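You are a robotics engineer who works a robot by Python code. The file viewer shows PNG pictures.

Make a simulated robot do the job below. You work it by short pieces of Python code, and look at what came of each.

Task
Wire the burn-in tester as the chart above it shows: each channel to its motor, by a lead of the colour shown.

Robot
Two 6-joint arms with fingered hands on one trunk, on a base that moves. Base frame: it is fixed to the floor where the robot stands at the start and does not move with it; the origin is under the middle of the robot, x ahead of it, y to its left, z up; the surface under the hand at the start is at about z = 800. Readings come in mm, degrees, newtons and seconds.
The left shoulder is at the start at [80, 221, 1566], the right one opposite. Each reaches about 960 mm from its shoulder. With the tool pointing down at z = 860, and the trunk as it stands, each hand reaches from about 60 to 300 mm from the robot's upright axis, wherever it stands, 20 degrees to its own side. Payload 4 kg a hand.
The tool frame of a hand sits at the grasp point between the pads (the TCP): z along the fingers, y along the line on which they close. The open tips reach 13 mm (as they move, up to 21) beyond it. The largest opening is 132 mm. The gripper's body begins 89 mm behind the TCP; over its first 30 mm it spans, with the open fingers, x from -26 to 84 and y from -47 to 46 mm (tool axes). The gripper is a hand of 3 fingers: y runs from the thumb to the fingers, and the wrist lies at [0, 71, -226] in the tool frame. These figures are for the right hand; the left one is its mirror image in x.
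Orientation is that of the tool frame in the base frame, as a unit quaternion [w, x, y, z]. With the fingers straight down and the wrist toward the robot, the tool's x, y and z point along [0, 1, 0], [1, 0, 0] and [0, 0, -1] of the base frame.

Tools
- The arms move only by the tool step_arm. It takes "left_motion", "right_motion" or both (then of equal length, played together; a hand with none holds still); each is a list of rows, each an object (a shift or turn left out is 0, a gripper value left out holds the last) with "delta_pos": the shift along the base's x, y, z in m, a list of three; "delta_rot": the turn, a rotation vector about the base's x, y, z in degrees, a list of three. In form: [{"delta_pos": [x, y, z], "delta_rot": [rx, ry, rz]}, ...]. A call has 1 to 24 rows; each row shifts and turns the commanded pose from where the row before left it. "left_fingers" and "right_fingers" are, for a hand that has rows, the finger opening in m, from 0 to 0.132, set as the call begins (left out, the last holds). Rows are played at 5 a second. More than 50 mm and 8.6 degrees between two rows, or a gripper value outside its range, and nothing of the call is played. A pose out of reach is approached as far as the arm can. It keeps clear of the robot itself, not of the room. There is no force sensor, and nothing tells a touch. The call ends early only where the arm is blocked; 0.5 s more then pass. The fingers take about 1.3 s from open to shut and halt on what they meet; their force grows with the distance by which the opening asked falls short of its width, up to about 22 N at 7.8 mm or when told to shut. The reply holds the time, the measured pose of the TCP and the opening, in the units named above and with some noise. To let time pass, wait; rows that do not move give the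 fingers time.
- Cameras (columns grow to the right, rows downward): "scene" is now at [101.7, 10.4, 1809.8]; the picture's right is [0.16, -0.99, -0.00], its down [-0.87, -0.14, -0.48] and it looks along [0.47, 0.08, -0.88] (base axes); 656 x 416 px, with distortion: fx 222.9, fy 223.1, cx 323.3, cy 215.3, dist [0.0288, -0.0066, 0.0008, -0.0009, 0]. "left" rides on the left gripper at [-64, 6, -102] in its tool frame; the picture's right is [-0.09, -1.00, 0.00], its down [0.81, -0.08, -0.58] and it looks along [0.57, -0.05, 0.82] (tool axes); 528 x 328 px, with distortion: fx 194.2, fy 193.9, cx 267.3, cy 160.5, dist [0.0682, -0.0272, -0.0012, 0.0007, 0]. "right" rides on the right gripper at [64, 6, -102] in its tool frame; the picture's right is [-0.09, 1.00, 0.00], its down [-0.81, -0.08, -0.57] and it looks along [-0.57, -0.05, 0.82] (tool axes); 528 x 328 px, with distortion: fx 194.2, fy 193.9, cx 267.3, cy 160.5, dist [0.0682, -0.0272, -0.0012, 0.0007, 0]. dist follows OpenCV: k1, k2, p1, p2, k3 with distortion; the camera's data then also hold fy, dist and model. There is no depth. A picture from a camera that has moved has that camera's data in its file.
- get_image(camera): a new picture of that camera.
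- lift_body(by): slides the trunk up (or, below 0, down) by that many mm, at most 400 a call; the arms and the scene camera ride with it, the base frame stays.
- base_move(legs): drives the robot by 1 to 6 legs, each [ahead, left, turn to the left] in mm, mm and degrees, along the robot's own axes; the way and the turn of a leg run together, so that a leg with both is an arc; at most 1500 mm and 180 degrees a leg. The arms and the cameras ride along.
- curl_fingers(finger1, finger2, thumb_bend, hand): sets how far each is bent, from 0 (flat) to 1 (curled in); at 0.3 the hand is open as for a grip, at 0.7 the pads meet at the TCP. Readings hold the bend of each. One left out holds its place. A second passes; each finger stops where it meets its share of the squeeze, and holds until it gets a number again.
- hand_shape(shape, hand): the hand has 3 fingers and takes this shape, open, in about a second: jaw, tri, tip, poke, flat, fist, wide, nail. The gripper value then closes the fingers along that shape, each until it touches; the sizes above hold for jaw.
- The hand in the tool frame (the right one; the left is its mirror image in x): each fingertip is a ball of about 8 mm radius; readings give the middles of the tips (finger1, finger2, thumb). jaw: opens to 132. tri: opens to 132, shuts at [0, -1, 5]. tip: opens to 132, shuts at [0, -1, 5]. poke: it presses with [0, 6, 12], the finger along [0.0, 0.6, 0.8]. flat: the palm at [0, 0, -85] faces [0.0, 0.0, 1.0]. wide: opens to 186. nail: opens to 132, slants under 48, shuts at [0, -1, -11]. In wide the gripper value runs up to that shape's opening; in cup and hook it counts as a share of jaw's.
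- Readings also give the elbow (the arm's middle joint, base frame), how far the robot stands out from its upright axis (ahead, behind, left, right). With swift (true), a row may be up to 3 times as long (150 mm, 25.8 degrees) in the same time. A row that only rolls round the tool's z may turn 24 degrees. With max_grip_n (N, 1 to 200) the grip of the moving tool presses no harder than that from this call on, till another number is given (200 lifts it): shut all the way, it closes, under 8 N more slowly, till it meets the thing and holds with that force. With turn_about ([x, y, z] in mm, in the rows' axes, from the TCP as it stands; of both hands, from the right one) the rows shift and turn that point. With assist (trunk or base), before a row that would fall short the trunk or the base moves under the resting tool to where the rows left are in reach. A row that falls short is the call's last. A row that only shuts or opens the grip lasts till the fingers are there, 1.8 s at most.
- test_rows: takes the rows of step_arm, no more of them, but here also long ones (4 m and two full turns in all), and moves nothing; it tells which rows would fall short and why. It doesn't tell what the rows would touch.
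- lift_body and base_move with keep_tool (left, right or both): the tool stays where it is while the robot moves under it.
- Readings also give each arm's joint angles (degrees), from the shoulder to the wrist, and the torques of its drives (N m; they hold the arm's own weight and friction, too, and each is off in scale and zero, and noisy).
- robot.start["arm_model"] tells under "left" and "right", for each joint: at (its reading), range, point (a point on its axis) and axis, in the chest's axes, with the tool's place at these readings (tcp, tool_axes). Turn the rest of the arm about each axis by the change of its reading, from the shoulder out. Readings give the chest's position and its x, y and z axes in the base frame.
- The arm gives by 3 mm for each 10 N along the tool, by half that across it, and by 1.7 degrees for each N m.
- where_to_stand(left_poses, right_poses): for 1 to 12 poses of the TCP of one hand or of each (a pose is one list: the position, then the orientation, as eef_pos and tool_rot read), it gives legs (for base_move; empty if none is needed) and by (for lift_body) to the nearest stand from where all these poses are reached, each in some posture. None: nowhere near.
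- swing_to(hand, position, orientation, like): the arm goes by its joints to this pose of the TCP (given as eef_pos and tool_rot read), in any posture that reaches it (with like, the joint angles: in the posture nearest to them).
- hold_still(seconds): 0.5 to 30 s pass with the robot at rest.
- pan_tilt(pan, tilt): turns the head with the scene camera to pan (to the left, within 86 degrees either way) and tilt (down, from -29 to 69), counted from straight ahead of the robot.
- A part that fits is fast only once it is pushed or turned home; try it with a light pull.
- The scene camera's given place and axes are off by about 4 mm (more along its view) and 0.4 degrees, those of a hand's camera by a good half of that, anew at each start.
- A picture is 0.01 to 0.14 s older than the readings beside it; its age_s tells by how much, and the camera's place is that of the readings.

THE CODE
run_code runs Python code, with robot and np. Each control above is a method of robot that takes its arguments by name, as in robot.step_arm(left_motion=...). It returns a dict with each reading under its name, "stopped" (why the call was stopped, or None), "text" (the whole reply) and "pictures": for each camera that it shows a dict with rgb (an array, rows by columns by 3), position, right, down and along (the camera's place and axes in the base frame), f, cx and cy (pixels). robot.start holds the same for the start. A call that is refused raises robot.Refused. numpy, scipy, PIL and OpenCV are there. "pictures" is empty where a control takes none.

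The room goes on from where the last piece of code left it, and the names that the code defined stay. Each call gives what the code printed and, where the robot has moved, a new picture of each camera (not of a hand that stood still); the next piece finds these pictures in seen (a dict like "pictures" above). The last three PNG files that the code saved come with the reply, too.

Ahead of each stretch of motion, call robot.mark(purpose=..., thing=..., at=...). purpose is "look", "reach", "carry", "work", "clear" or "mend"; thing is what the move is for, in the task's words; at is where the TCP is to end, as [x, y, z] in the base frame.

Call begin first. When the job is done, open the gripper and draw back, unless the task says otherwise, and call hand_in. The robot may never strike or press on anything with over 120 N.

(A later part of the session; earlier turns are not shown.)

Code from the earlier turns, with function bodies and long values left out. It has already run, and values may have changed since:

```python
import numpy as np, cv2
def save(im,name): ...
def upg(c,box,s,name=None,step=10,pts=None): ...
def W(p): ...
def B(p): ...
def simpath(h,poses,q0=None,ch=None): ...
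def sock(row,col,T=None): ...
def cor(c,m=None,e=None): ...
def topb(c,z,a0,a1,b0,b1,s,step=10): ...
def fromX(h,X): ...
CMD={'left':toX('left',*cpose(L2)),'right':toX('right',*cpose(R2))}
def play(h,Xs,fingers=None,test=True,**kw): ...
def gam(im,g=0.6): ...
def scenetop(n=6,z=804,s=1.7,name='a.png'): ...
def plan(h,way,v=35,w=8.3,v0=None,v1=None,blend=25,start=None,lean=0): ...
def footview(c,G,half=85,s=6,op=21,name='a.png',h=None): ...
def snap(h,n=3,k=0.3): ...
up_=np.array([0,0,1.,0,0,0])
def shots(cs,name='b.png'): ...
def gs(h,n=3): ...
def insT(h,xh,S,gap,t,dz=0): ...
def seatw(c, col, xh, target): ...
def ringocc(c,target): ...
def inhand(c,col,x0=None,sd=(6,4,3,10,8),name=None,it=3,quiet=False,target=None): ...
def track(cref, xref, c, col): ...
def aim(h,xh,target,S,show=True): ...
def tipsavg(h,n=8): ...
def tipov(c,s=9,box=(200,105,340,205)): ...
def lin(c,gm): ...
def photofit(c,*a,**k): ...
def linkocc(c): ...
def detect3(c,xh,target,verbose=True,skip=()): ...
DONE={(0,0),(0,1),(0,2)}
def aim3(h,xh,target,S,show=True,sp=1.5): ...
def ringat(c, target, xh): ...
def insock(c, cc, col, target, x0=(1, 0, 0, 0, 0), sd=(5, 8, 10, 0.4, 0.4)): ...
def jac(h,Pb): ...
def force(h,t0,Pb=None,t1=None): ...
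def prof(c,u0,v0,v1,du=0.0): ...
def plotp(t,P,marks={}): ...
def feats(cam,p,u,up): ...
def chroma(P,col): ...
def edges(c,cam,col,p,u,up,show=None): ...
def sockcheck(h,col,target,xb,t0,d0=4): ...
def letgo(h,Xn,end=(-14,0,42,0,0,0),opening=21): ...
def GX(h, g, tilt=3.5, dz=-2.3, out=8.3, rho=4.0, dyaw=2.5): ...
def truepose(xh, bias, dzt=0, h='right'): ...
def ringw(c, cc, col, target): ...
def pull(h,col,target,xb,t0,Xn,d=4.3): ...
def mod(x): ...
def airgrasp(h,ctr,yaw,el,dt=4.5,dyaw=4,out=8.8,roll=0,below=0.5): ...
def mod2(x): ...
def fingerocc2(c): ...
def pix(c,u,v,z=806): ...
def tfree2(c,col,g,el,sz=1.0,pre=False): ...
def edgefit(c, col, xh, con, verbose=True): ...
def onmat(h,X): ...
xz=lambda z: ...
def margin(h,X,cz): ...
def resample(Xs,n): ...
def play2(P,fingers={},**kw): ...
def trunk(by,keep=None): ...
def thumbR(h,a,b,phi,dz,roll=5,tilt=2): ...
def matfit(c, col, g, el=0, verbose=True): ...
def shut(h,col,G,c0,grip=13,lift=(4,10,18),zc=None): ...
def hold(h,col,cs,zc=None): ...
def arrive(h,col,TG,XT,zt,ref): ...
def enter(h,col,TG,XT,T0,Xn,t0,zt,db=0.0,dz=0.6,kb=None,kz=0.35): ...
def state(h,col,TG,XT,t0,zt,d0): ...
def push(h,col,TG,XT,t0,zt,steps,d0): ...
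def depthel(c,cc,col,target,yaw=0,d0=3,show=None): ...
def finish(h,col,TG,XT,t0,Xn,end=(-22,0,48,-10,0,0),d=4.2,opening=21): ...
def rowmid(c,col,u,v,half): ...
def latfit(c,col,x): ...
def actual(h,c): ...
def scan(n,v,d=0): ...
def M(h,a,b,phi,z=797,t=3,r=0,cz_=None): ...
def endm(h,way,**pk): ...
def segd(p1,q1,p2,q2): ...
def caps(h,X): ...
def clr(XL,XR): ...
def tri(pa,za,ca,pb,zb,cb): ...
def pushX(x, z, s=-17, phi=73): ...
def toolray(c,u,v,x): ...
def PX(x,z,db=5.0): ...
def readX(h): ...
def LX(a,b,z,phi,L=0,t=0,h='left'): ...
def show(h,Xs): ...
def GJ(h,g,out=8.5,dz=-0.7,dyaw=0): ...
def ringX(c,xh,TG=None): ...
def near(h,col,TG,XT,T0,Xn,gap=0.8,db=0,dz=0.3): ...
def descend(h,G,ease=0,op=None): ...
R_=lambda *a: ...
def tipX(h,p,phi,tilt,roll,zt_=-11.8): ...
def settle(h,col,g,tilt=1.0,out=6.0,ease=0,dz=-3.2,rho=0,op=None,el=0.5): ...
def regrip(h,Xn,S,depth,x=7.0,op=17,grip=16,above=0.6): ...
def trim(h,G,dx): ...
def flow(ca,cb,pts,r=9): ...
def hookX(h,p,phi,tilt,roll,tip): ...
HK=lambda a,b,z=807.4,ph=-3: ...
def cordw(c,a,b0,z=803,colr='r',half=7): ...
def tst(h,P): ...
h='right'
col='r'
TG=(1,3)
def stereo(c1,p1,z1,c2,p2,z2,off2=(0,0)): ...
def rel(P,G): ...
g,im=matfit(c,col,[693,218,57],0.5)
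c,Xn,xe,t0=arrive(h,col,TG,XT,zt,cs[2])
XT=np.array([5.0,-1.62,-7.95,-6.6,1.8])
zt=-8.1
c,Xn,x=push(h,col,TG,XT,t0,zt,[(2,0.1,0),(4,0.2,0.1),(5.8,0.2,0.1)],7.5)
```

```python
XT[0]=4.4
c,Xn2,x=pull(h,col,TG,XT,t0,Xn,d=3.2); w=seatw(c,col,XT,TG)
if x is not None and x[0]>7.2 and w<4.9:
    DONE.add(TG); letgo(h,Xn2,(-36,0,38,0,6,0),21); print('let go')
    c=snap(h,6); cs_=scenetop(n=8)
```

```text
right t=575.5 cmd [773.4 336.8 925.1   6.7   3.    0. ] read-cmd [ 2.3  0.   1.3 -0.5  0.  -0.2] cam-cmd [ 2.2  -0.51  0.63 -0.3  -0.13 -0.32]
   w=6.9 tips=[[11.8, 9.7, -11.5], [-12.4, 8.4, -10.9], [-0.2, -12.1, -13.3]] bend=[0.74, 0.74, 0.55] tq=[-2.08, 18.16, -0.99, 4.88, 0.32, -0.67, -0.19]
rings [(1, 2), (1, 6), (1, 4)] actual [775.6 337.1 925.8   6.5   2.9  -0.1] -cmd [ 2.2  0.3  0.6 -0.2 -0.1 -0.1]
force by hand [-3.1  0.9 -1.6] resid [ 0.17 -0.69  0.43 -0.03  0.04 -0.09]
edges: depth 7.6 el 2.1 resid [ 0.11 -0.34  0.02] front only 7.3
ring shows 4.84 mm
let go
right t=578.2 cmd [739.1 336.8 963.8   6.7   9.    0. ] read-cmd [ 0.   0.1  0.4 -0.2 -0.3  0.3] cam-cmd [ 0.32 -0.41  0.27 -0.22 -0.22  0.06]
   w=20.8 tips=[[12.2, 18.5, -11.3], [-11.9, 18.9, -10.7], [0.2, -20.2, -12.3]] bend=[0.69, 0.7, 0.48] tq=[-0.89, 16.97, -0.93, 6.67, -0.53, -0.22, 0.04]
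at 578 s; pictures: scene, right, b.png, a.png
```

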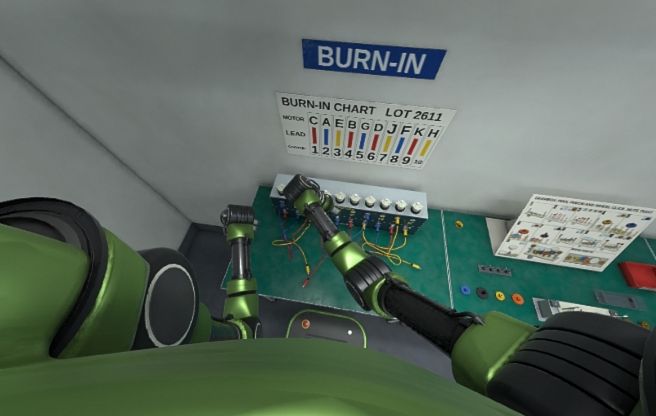

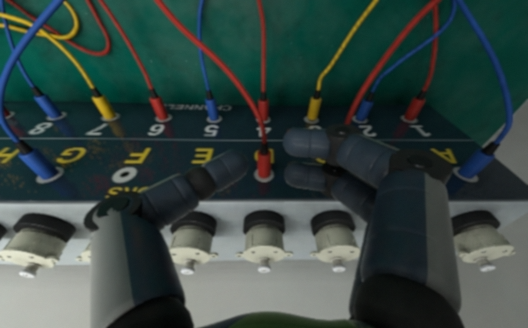

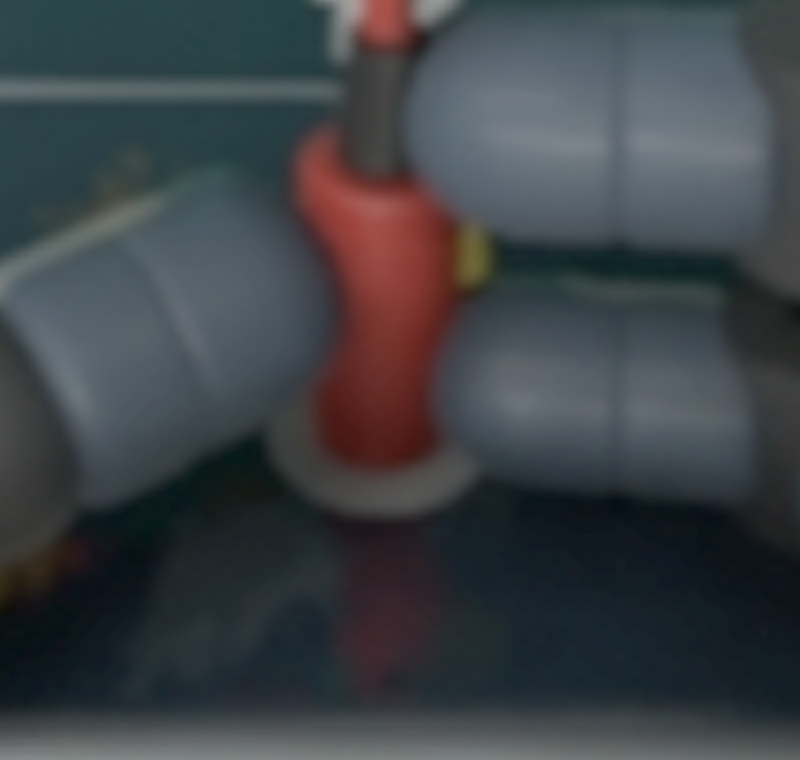

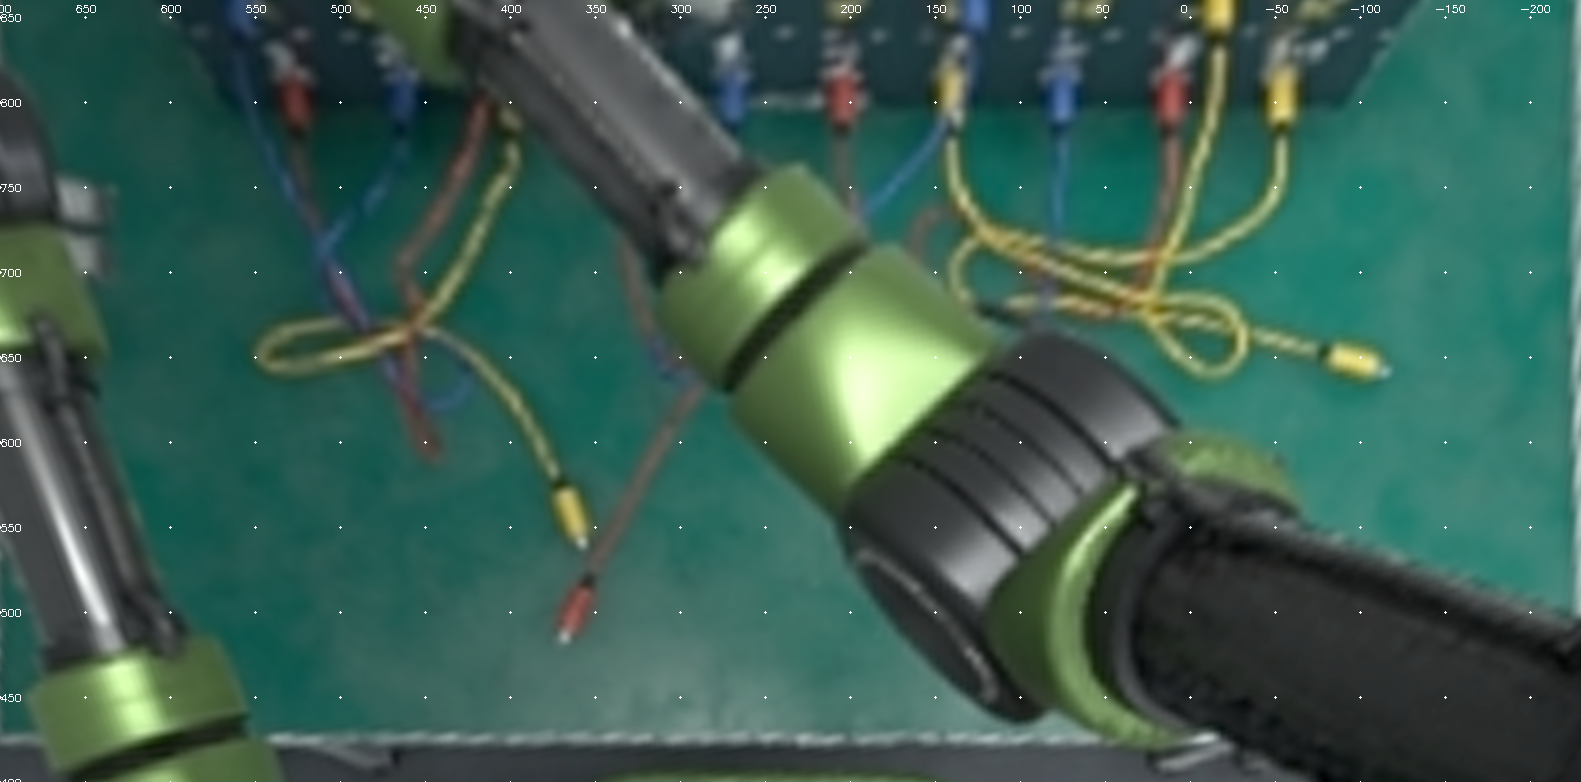

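```python
col='y'; TG=(1,4); S=B(sock(*TG))
G=GX(h,[553,370,-155],tilt=1,rho=0,dyaw=3,out=5.7,dz=-3.2); H=G+up_*22
for L in (14,18,22,26):
    P=plan(h,[R_(680,335,935,-35,L,2),R_(610,345,885,-100,L-4,0),H],v=30,v1=8); ok=show(h,P); m_=min(clr(CMD['left'],x) for x in P); print(L,ok,m_)
    o=simpath(h,[fromX(h,x) for x in P])
    if ok and o[1:,6].min()>4: break
assert ok and m_>30
robot.mark(purpose='reach',thing='free plug of the yellow lead in channel 3',at=W(G[:3]).round().tolist())
play(h,P,fingers=20)
c=snap(h,5); g,im=matfit(c,col,[553,370,-155],0.5); save(im,'b.png'); footview(c,GX(h,g,tilt=1,rho=0,dyaw=3,out=5.5,dz=-3.2),70,7,op=20);
```

```text
20 rows, margins [6, 2, 0, 0, 0, 0, 0, 0, 0, 0, 0, 0, 4, 8, 13, 18, 23, 28, 34, 40, 44] err 43.6
14 False 97
20 rows, margins [6, 2, 0, 0, 0, 0, 0, 0, 0, 0, 0, 2, 6, 10, 15, 20, 24, 29, 35, 40, 44] err 27.9
18 False 97
21 rows, margins [6, 3, 1, 0, 0, 0, 0, 0, 0, 0, 0, 3, 6, 10, 15, 19, 23, 27, 31, 36, 40, 44] err 12.0
22 False 97
21 rows, margins [6, 3, 2, 1, 1, 2, 2, 2, 1, 1, 3, 5, 9, 13, 18, 22, 25, 29, 32, 36, 40, 44] err 0.0
26 False 97
Traceback (most recent call last):
  File "code368", line 7, in <module>
    assert ok and m_>30
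           ^^^^^^^^^^^^
AssertionError
at 578 s; pictures: none, as the robot has not moved
```

```python
for z1,L in ((925,26),(920,28),(915,30)):
    P=plan(h,[R_(700,345,948,-6,18,2),R_(655,350,z1-10,-45,L,2),R_(600,355,868,-100,L-8,0),H],v=30,v1=8,blend=18); ok=show(h,P); m_=min(clr(CMD['left'],x) for x in P); print(L,ok,m_)
    o=simpath(h,[fromX(h,x) for x in P])
    if ok and o[1:,6].min()>4: break
assert ok and m_>30
robot.mark(purpose='reach',thing='free plug of the yellow lead in channel 3',at=W(G[:3]).round().tolist())
play(h,P,fingers=20)
c=snap(h,5); g,im=matfit(c,col,[553,370,-155],0.5); save(im,'b.png'); footview(c,GX(h,g,tilt=1,rho=0,dyaw=3,out=5.5,dz=-3.2),70,7,op=20);
```

```text
21 rows, margins [6, 5, 4, 4, 3, 2, 3, 5, 5, 5, 5, 7, 9, 13, 17, 21, 24, 28, 32, 36, 40, 44] err 0.0
26 True 97
21 rows, margins [6, 5, 5, 4, 3, 4, 5, 7, 7, 7, 7, 9, 11, 15, 19, 22, 25, 29, 32, 36, 40, 44] err 0.0
28 True 97
21 rows, margins [6, 5, 5, 4, 4, 5, 7, 9, 10, 9, 9, 10, 13, 16, 20, 24, 27, 30, 33, 37, 40, 44] err 0.0
30 True 97
right t=582.9 cmd [ 558.2  372.1  815.6 -152.     1.     0. ] read-cmd [ 0.6 -0.3  0.5  0.1  0.3  0. ] cam-cmd [-1.31 -0.48  0.45  0.15  0.29  0.03]
   w=20.8 tips=[[12.2, 18.5, -11.3], [-11.9, 18.9, -10.7], [0.2, -20.2, -12.3]] bend=[0.69, 0.7, 0.48] tq=[-0.28, 11.09, -0.88, 6.03, 0.6, 0.18, -0.01]
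on mat [ 553.55  367.84 -156.87    2.87   -0.85] z 805.2 rms 5.6
matfit [ 553.4   367.78 -156.87  805.54    0.05] [ 0.1  -0.32  0.02]
at 583 s; pictures: scene, right, b.png, a.png
```

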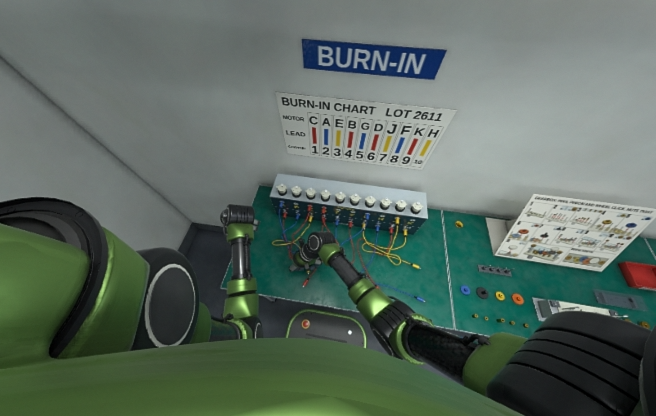

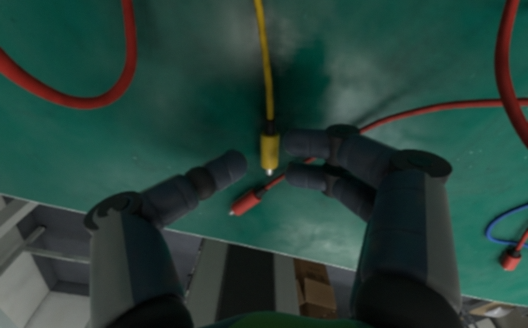

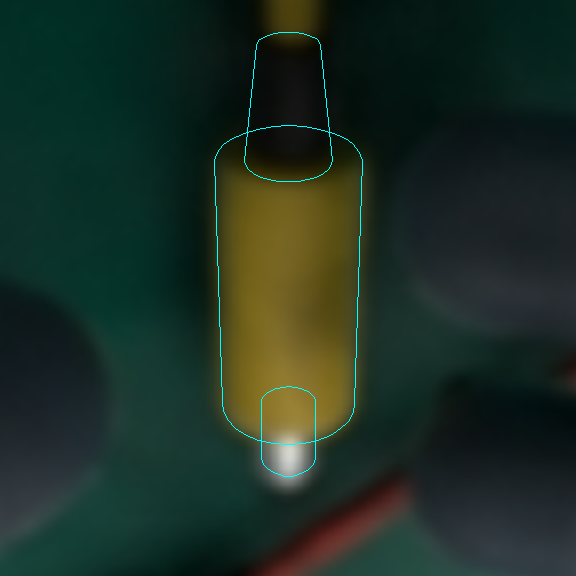

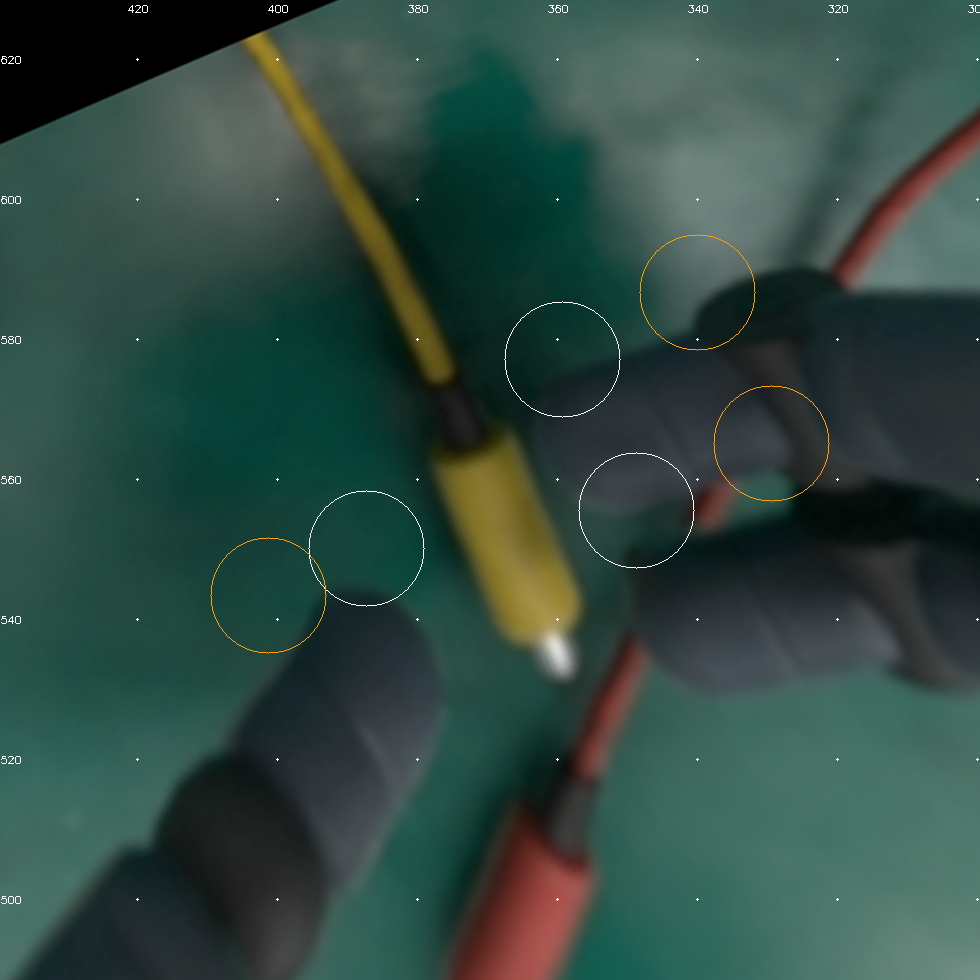

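```python
G,c0=settle(h,col,g,tilt=1,out=5.8,ease=3.0,el=0.5)
```

```text
right t=583.8 cmd [ 558.   371.2  801.6 -153.9    1.     0. ] read-cmd [ 0.8 -1.4 -0.5 -0.1 -0.3  0.2] cam-cmd [-0.97 -1.37 -0.33 -0.02 -0.21  0.13]
   w=20.8 tips=[[12.2, 18.5, -11.3], [-11.9, 18.9, -10.7], [0.2, -20.2, -12.3]] bend=[0.69, 0.7, 0.48] tq=[-0.58, 11.83, -0.79, 6.0, 0.63, 0.16, 0.01]
on mat [ 553.54  367.89 -156.94    2.1    -0.33] z 805.5 rms 5.2
matfit [ 553.25  367.77 -156.94  805.55    0.17] [ 0.15 -0.5   0.04]
right t=584.8 cmd [ 557.2  372.4  793.6 -153.9    1.     0. ] read-cmd [ 0.7 -0.4  3.   0.   0.3 -0.2] cam-cmd [-1.23  0.88  3.88  0.05  0.19 -0.31]
   w=21.2 tips=[[12.2, 18.5, -11.3], [-11.9, 18.9, -10.7], [-0.8, -18.0, -13.6]] bend=[0.7, 0.7, 0.48] tq=[0.43, 9.79, -1.02, 3.84, -0.22, 0.33, -0.14]
inhand [ 6.96  3.64 -7.65 -3.69 -1.43] rms 4.5
edgefit [ 6.94  3.64 -8.1  -3.69 -0.22] tip z -8.2 [ 0.19 -0.62  0.05  0.01]
at [ 556.01  373.28  797.89 -153.89    1.19   -0.31]
at 585 s; pictures: scene, right, b.png
```

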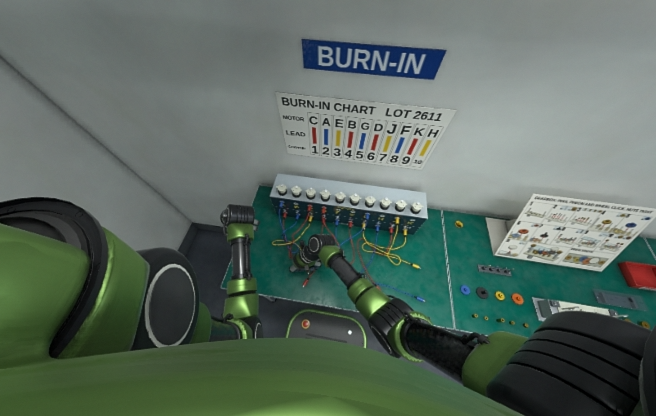

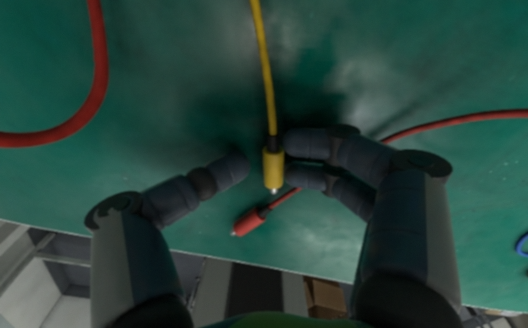

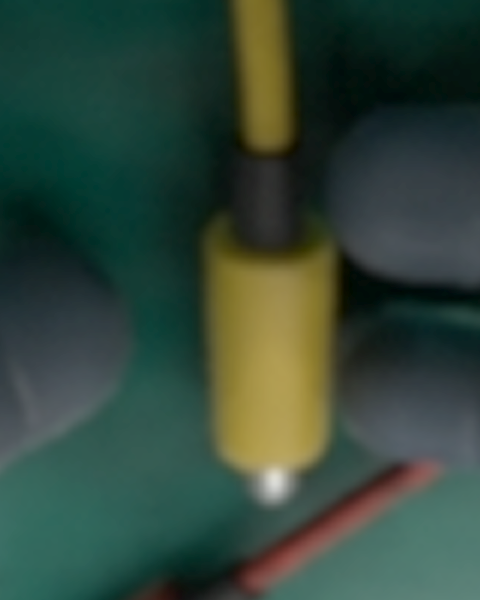

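```python
G,c0=trim(h,G,-1.4)
Xa=actual(h,c0); xa,_=inhand(c0,col,np.r_[5.5,3,-8,-3.7,0]); Xa[2]=0.5*(Xa[2]+797.3); x=edgefit(c0,col,xa,onmat(h,Xa))
assert 4.6<x[0]<6.3
XT,zt,cs=shut(h,col,G,c0,lift=(4,9,15)); XT=latfit(cs[2],col,XT); print(XT,zt)
```

```text
right t=586.0 cmd [ 556.   371.8  793.6 -153.9    1.     0. ] read-cmd [ 0.2 -0.1  4.6  0.   0.1 -0.3] cam-cmd [-0.36 -0.16  5.85  0.05  0.08 -0.38]
   w=20.2 tips=[[12.2, 18.5, -11.3], [-11.9, 18.9, -10.7], [-0.5, -19.1, -12.7]] bend=[0.7, 0.7, 0.48] tq=[-0.33, 7.92, -0.79, 3.05, -0.31, 0.06, 0.03]
inhand [ 5.85  3.52 -6.65 -3.6  -1.36] rms 4.4
edgefit [ 5.94  3.52 -7.13 -3.6  -0.25] tip z -7.2 [ 0.22 -0.73  0.06  0.01]
right t=587.2 cmd [ 556.   371.8  793.6 -153.9    1.     0. ] read-cmd [ 0.9  1.3  3.7  0.   0.3 -0.2] cam-cmd [ 0.17  1.04  3.63  0.11  0.16 -0.24]
   w=7.2 tips=[[11.9, 10.8, -10.5], [-11.7, 10.3, -11.1], [-0.3, -10.9, -13.8]] bend=[0.74, 0.73, 0.55] tq=[-0.91, 8.31, -0.79, 4.54, -0.09, 0.09, 0.12]
right t=588.5 cmd [ 556.   371.8  808.6 -153.9    1.     0. ] read-cmd [ 0.9 -1.3  1.   0.   0.3 -0.1] cam-cmd [-0.37  0.59  0.53  0.02  0.27  0.01]
   w=6.4 tips=[[11.9, 10.8, -10.5], [-11.7, 10.3, -11.1], [0.5, -11.0, -13.2]] bend=[0.73, 0.73, 0.55] tq=[-1.11, 11.76, -1.02, 5.89, 0.49, 0.18, 0.1]
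height read 797.6
inhand [ 5.75 -0.97 -8.26 -5.46 -1.5 ] rms 3.6
inhand [ 5.76 -0.81 -7.68 -5.45 -1.26] rms 4.6
edgefit [ 6.4  -0.97 -8.13 -5.46 -1.02] tip z -8.5 [ 0.16 -0.54  0.04  0.01]
edgefit [ 5.75 -0.81 -8.35 -5.45 -0.33] tip z -8.5 [ 0.16 -0.52  0.04 -0.01]
latfit [ 5.75 -0.72 -8.35 -5.48 -0.33] widths 9.2 18.7
[ 5.75 -0.72 -8.35 -5.48 -0.33] -8.311785257252165
at 588 s; pictures: scene, right, b.png
```

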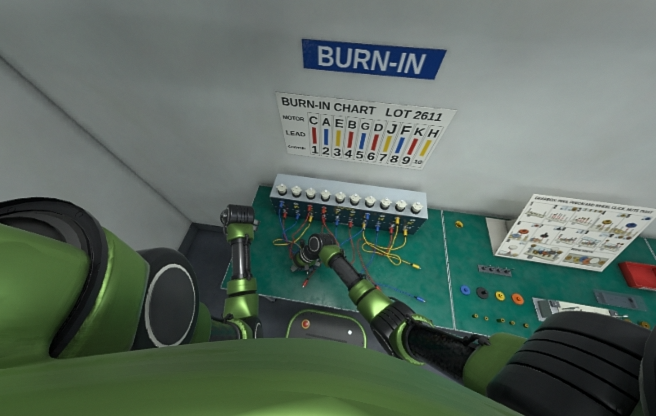

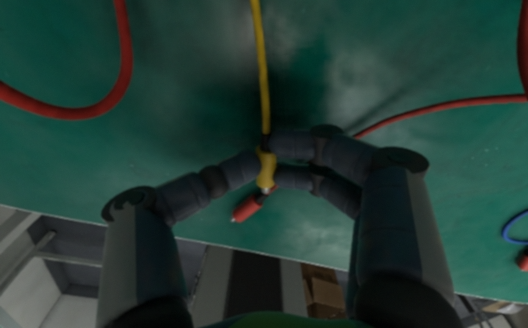

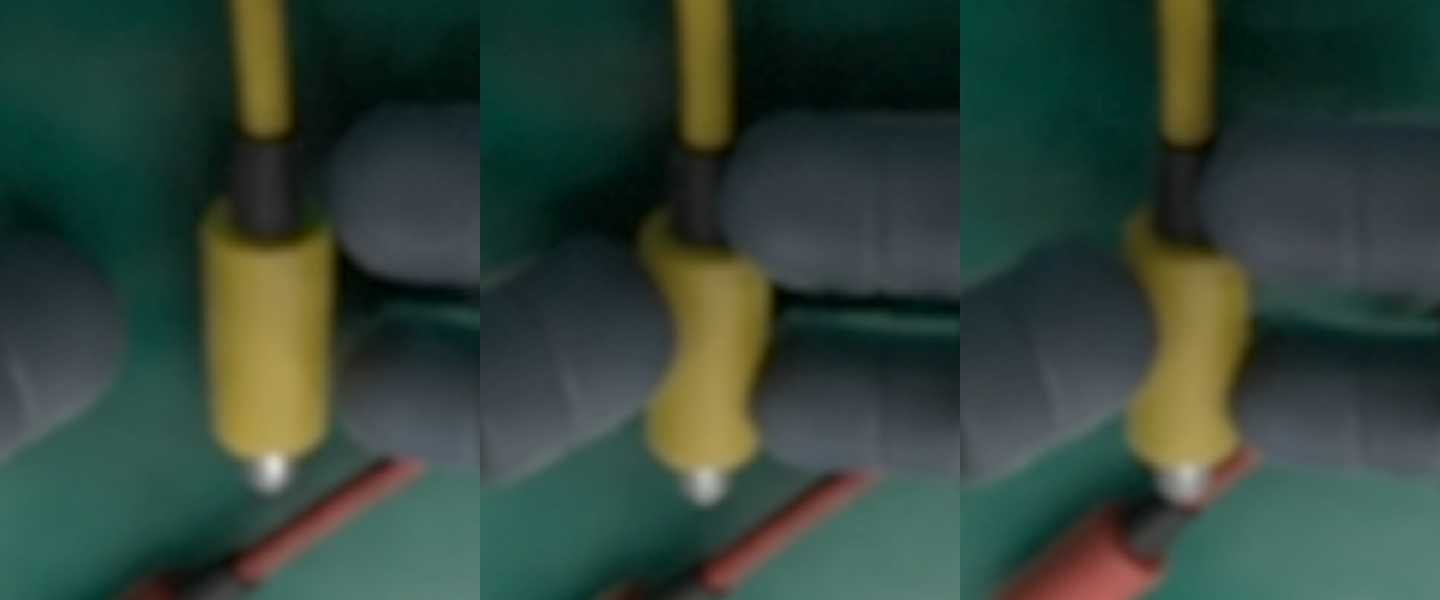

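```python
cs_=scenetop(n=10); cl=gs('left',8); save(gam(upg(cl,(0,0,264,164),5,step=0),0.7),'b.png'); save(gam(topb(cor(cl),803,540,800,330,620,4,step=20),0.7),'c.png')
```

```text
left t=588.5 cmd [665.  635.  935.3  -5.   16.    0. ] read-cmd [-1.8 -0.3 -4.5 -0.1 -0.   0.1] cam-cmd [ 1.15 -1.35 -2.95  0.01  0.16  0.07]
   w=20.6 tips=[[-11.8, 18.6, -11.0], [11.4, 18.8, -10.8], [-0.1, -18.6, -11.7]] bend=[0.69, 0.69, 0.48] tq=[-1.02, 6.3, 0.15, 5.72, -0.03, 0.37, -0.08]
at 588 s; pictures: a.png, b.png, c.png
```

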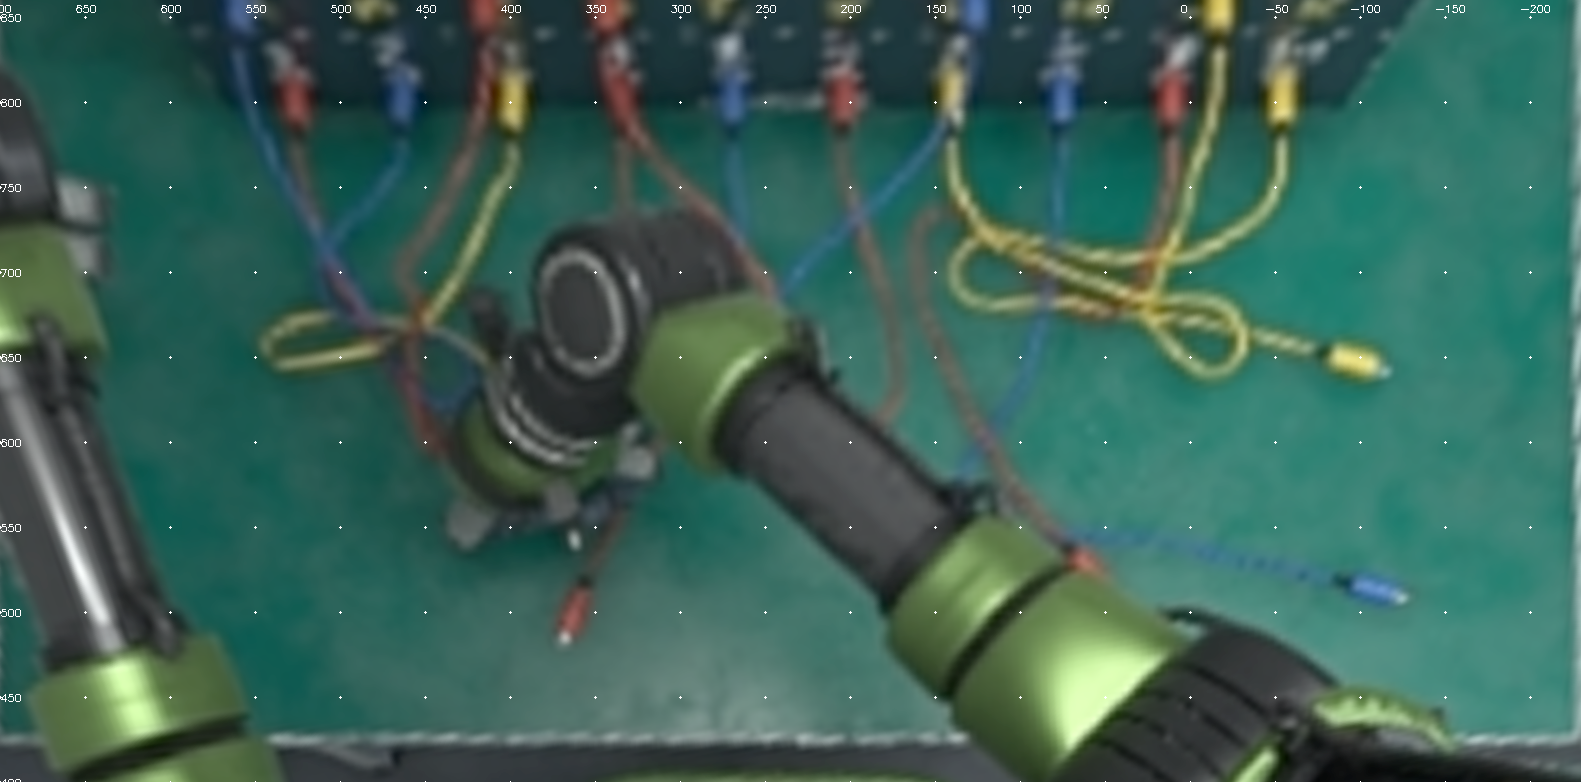

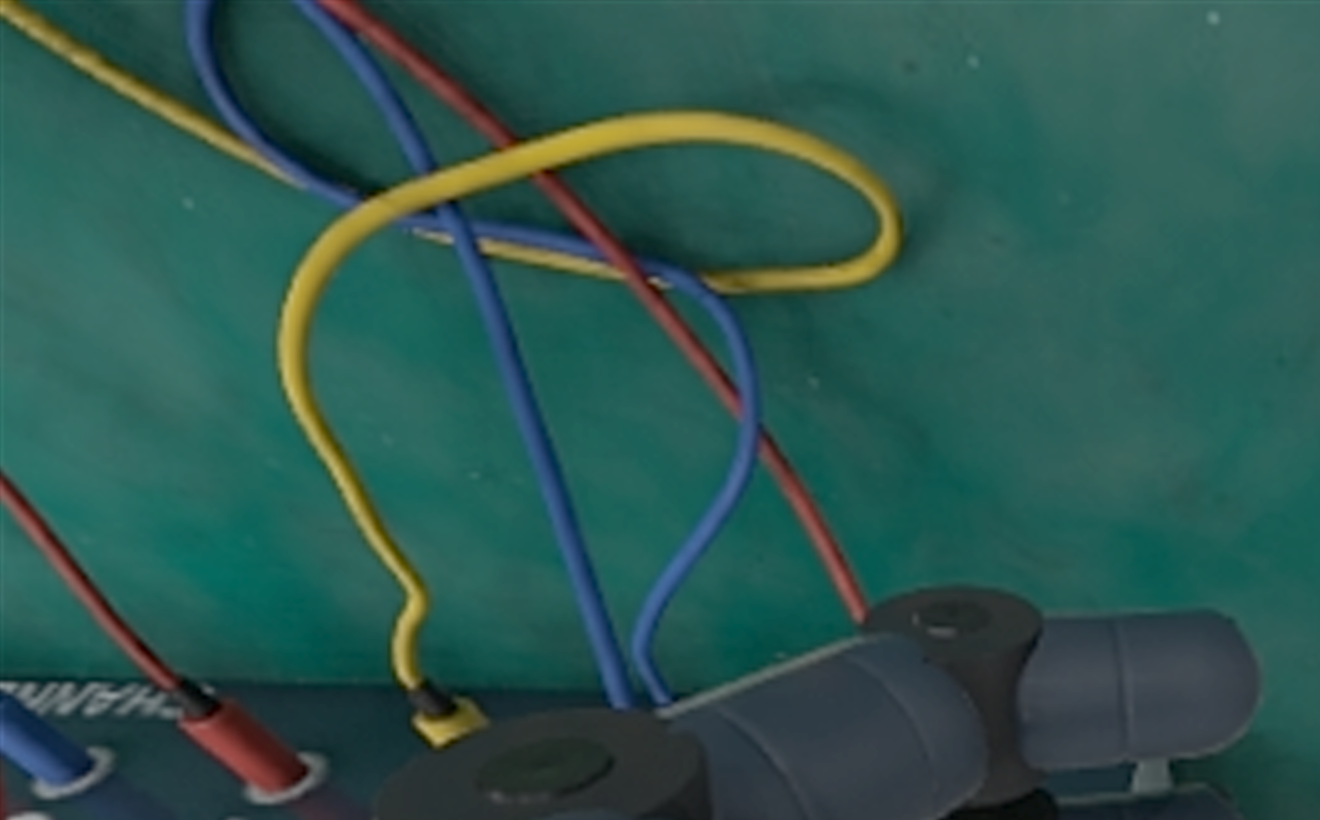

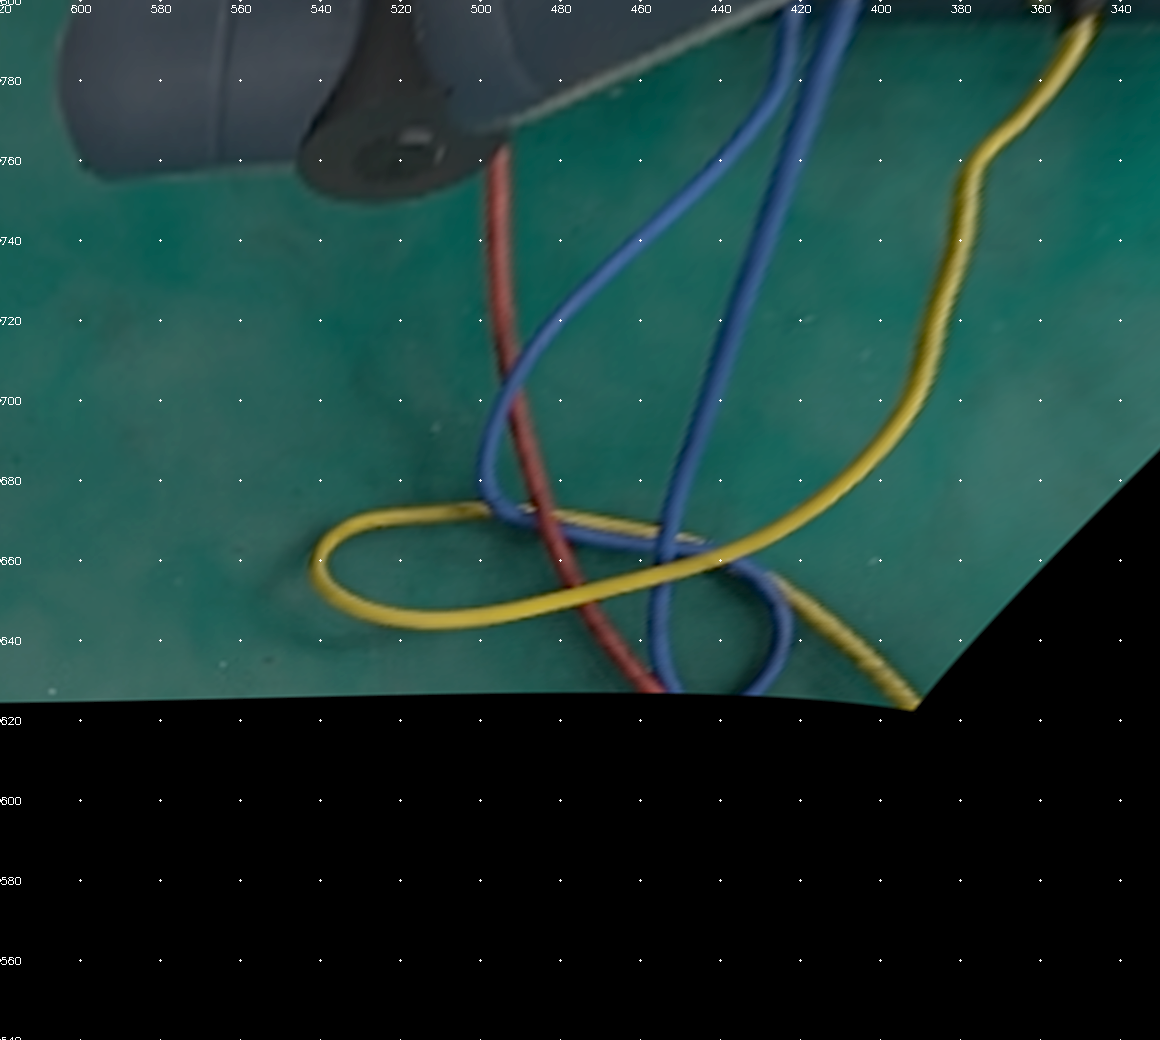

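```python
T0=1.7; F=insT(h,XT,S,5,T0,0.6); print(F)
def wayE(r,T):
    return [[568,338,835,-135,5,r*0.2],[600,272,880,-110,T*0.7,r*0.75],[640,212,938,-95,T,r],[702,238,946,-45,T+3,r*0.65],F+[-26,-4,2,-10,7,r*0.1],F]
print(R_(640,212,938,-95,30,0))
for r,T in ((30,12),(36,12),(42,12),(42,18),(48,18)):
    P=plan(h,wayE(r,T),v=22,v0=8,v1=5,blend=14); print(r,T,show(h,P))
```

```text
[762.49 273.94 925.92   5.59   1.7    0.  ]
[640.   212.   938.   -95.   -16.56  25.02]
25 rows, margins [46, 42, 35, 28, 22, 17, 14, 11, 8, 5, 3, 1, 0, 0, 0, 0, 0, 0, 0, 0, 0, 2, 5, 8, 9, 11] err 24.8
30 12 False
26 rows, margins [46, 42, 35, 29, 23, 19, 16, 14, 11, 9, 8, 7, 5, 3, 2, 1, 0, 0, 0, 0, 1, 2, 3, 5, 8, 10, 11] err 0.0
36 12 False
26 rows, margins [46, 42, 35, 29, 24, 20, 18, 16, 14, 13, 12, 12, 10, 9, 7, 6, 5, 4, 3, 3, 2, 3, 4, 6, 8, 10, 11] err 0.0
42 12 True
26 rows, margins [46, 42, 35, 29, 23, 19, 16, 14, 12, 10, 9, 8, 7, 6, 5, 5, 4, 4, 4, 3, 3, 4, 4, 6, 8, 10, 11] err 0.0
42 18 True
27 rows, margins [46, 42, 36, 29, 24, 21, 18, 16, 15, 14, 13, 13, 13, 12, 11, 10, 9, 8, 8, 7, 5, 5, 5, 5, 6, 8, 10, 11] err 0.0
48 18 True
at 588 s; pictures: none, as the robot has not moved
```

```python
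for r in (26,30,34):
    P1=plan(h,[[563,335,832,-135,4,r*0.15],[585,265,862,-113,9,r*0.65],[602,196,882,-104,10,r]],v=20,v0=8,v1=8,blend=20)
    P2=plan(h,[[655,212,925,-72,14,r+9],[710,248,944,-32,15,r*0.7],F+[-24,-3,2,-8,6,3],F],v=22,v0=8,v1=5,blend=14,start=P1[-1])
    ok=show(h,P1)&show(h,P2); m_=min(simpath(h,[fromX(h,x) for x in np.vstack([P1,P2[1:]])])[:,6]); print(r,ok,m_)
    if ok and m_>3.5: break
assert ok
robot.mark(purpose='carry',thing='yellow lead from channel 3 to motor E',at=W(F[:3]).round().tolist())
k=len(P1)-4; play(h,P1[:k]); c=gs(h,4); shots((cs[2],c)); xe=edgefit(c,col,XT,xz(zt))
cl=gs('left',5); save(gam(topb(cor(cl),803,540,800,330,620,4,step=20),0.7),'c.png'); print(P1[k-1])
```

```text
12 rows, margins [46, 42, 36, 29, 23, 19, 15, 12, 10, 9, 9, 9, 9] err 0.0
17 rows, margins [9, 8, 7, 7, 8, 8, 5, 3, 2, 1, 1, 1, 2, 4, 6, 8, 10, 11] err 0.0
26 False 0.8088558097165048
12 rows, margins [46, 42, 36, 29, 24, 20, 16, 14, 12, 11, 11, 11, 12] err 0.0
17 rows, margins [12, 11, 11, 11, 13, 12, 9, 7, 5, 3, 3, 3, 3, 4, 6, 8, 10, 11] err 0.0
30 True 2.7293431055842916
12 rows, margins [46, 42, 36, 29, 24, 20, 17, 15, 14, 13, 14, 14, 15] err 0.0
17 rows, margins [15, 14, 15, 15, 17, 16, 13, 10, 8, 6, 5, 4, 4, 5, 6, 8, 10, 11] err 0.0
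34 True 4.040413165454339
right t=590.8 cmd [ 587.9  253.1  865.4 -111.6    9.1   24.1] read-cmd [ 0.5 -0.7  1.4 -0.2  0.1  0.1] cam-cmd [ 0.04 -1.21  0.69 -0.12  0.27  0.02]
   w=6.1 tips=[[11.9, 10.8, -10.5], [-11.7, 10.3, -11.1], [0.5, -11.0, -13.2]] bend=[0.74, 0.73, 0.55] tq=[-1.24, 10.1, -0.96, 6.63, 0.0, -0.18, 0.14]
edgefit [ 5.7  -0.72 -8.4  -5.48 -0.91] tip z -8.7 [ 0.22 -0.71  0.05 -0.01]
left t=590.8 cmd [665.  635.  935.3  -5.   16.    0. ] read-cmd [-1.7 -0.3 -4.5 -0.1 -0.   0.1] cam-cmd [ 1.28 -1.41 -3.05  0.01  0.16  0.07]
   w=20.6 tips=[[-11.8, 18.6, -11.0], [11.4, 18.8, -10.8], [-0.1, -18.6, -11.7]] bend=[0.69, 0.69, 0.48] tq=[-1.23, 4.68, -0.08, 5.6, 0.04, 0.49, -0.07]
[ 587.89  253.09  865.37 -111.56    9.14   24.11]
at 591 s; pictures: scene, right, b.png, c.png
```

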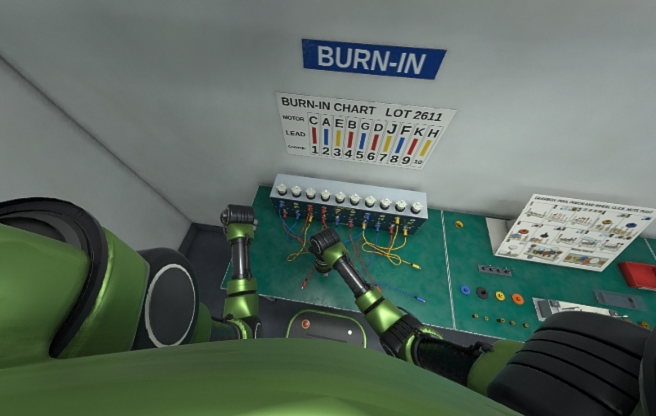

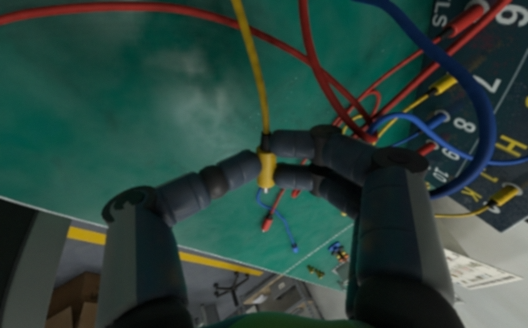

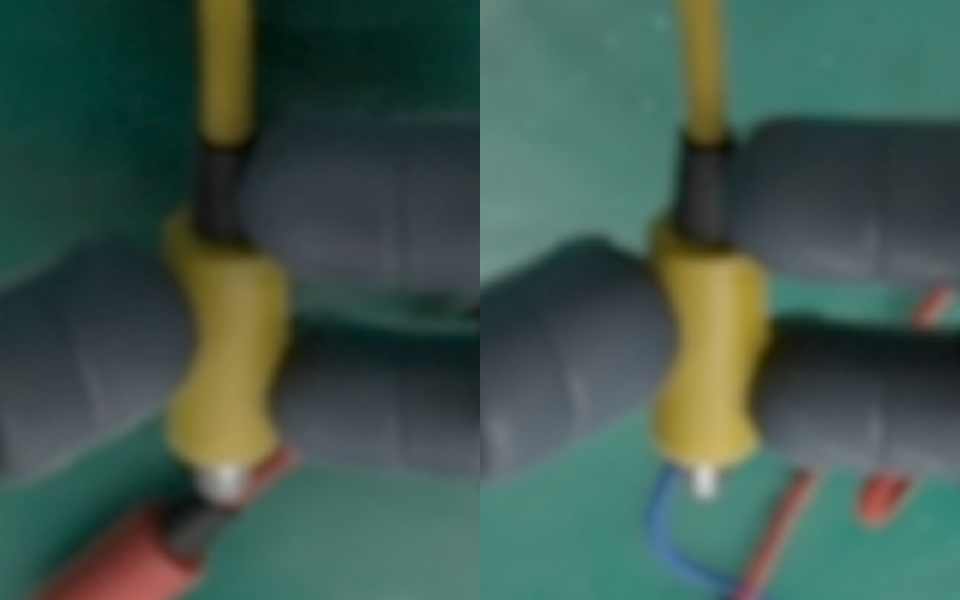

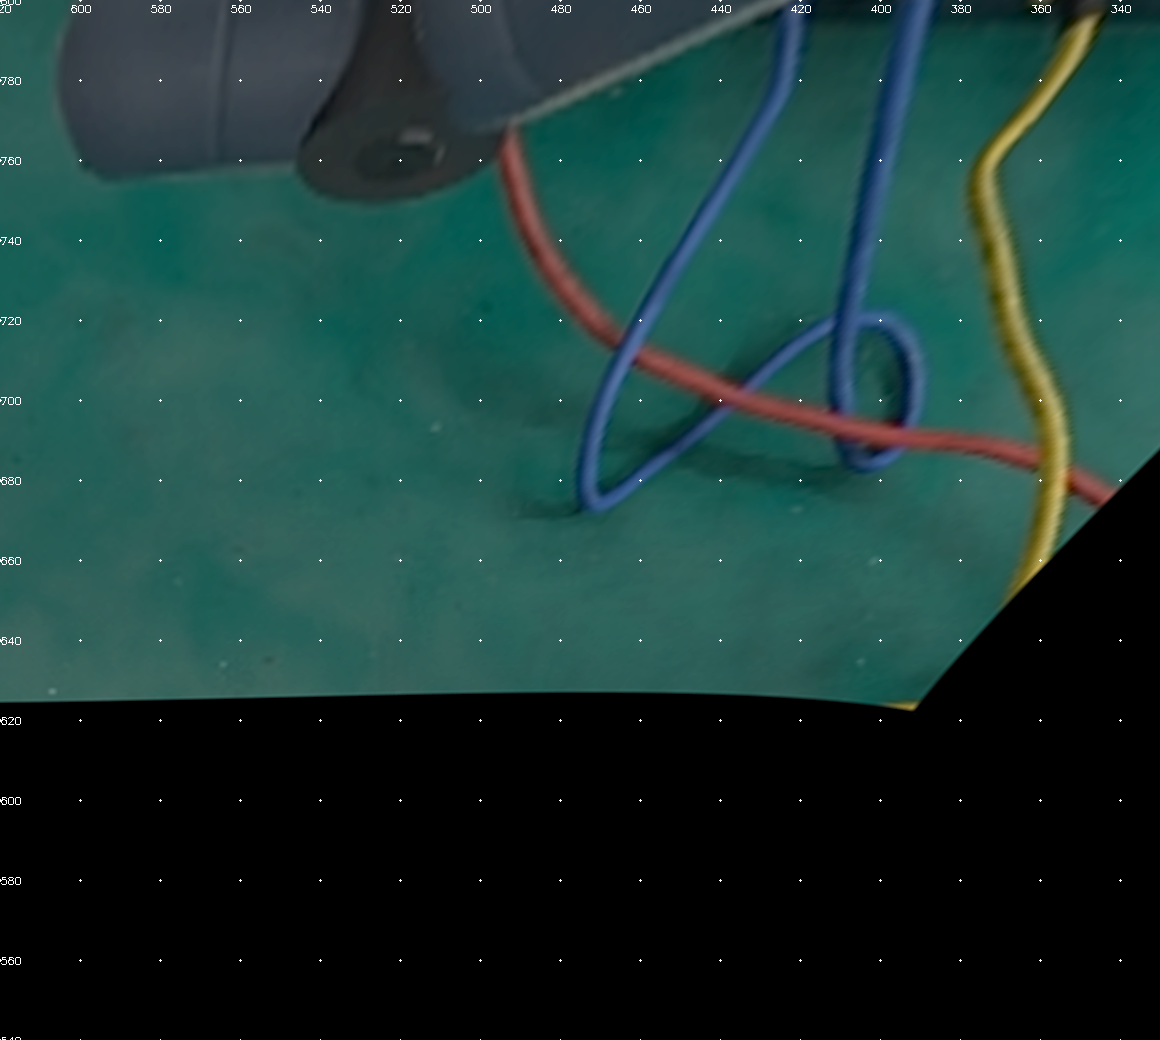

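```python
cs_=scenetop(n=10); c=gs(h,6); save(gam(upg(c,(200,0,528,260),4,step=0),0.7),'b.png')
```

```text
right t=590.8 cmd [ 587.9  253.1  865.4 -111.6    9.1   24.1] read-cmd [ 0.5 -0.7  1.4 -0.2  0.1  0.1] cam-cmd [ 0.04 -1.21  0.69 -0.12  0.27  0.02]
   w=6.1 tips=[[11.9, 10.8, -10.5], [-11.7, 10.3, -11.1], [0.5, -11.0, -13.2]] bend=[0.74, 0.73, 0.55] tq=[-1.24, 10.1, -0.96, 6.63, 0.0, -0.18, 0.14]
at 591 s; pictures: a.png, b.png
```

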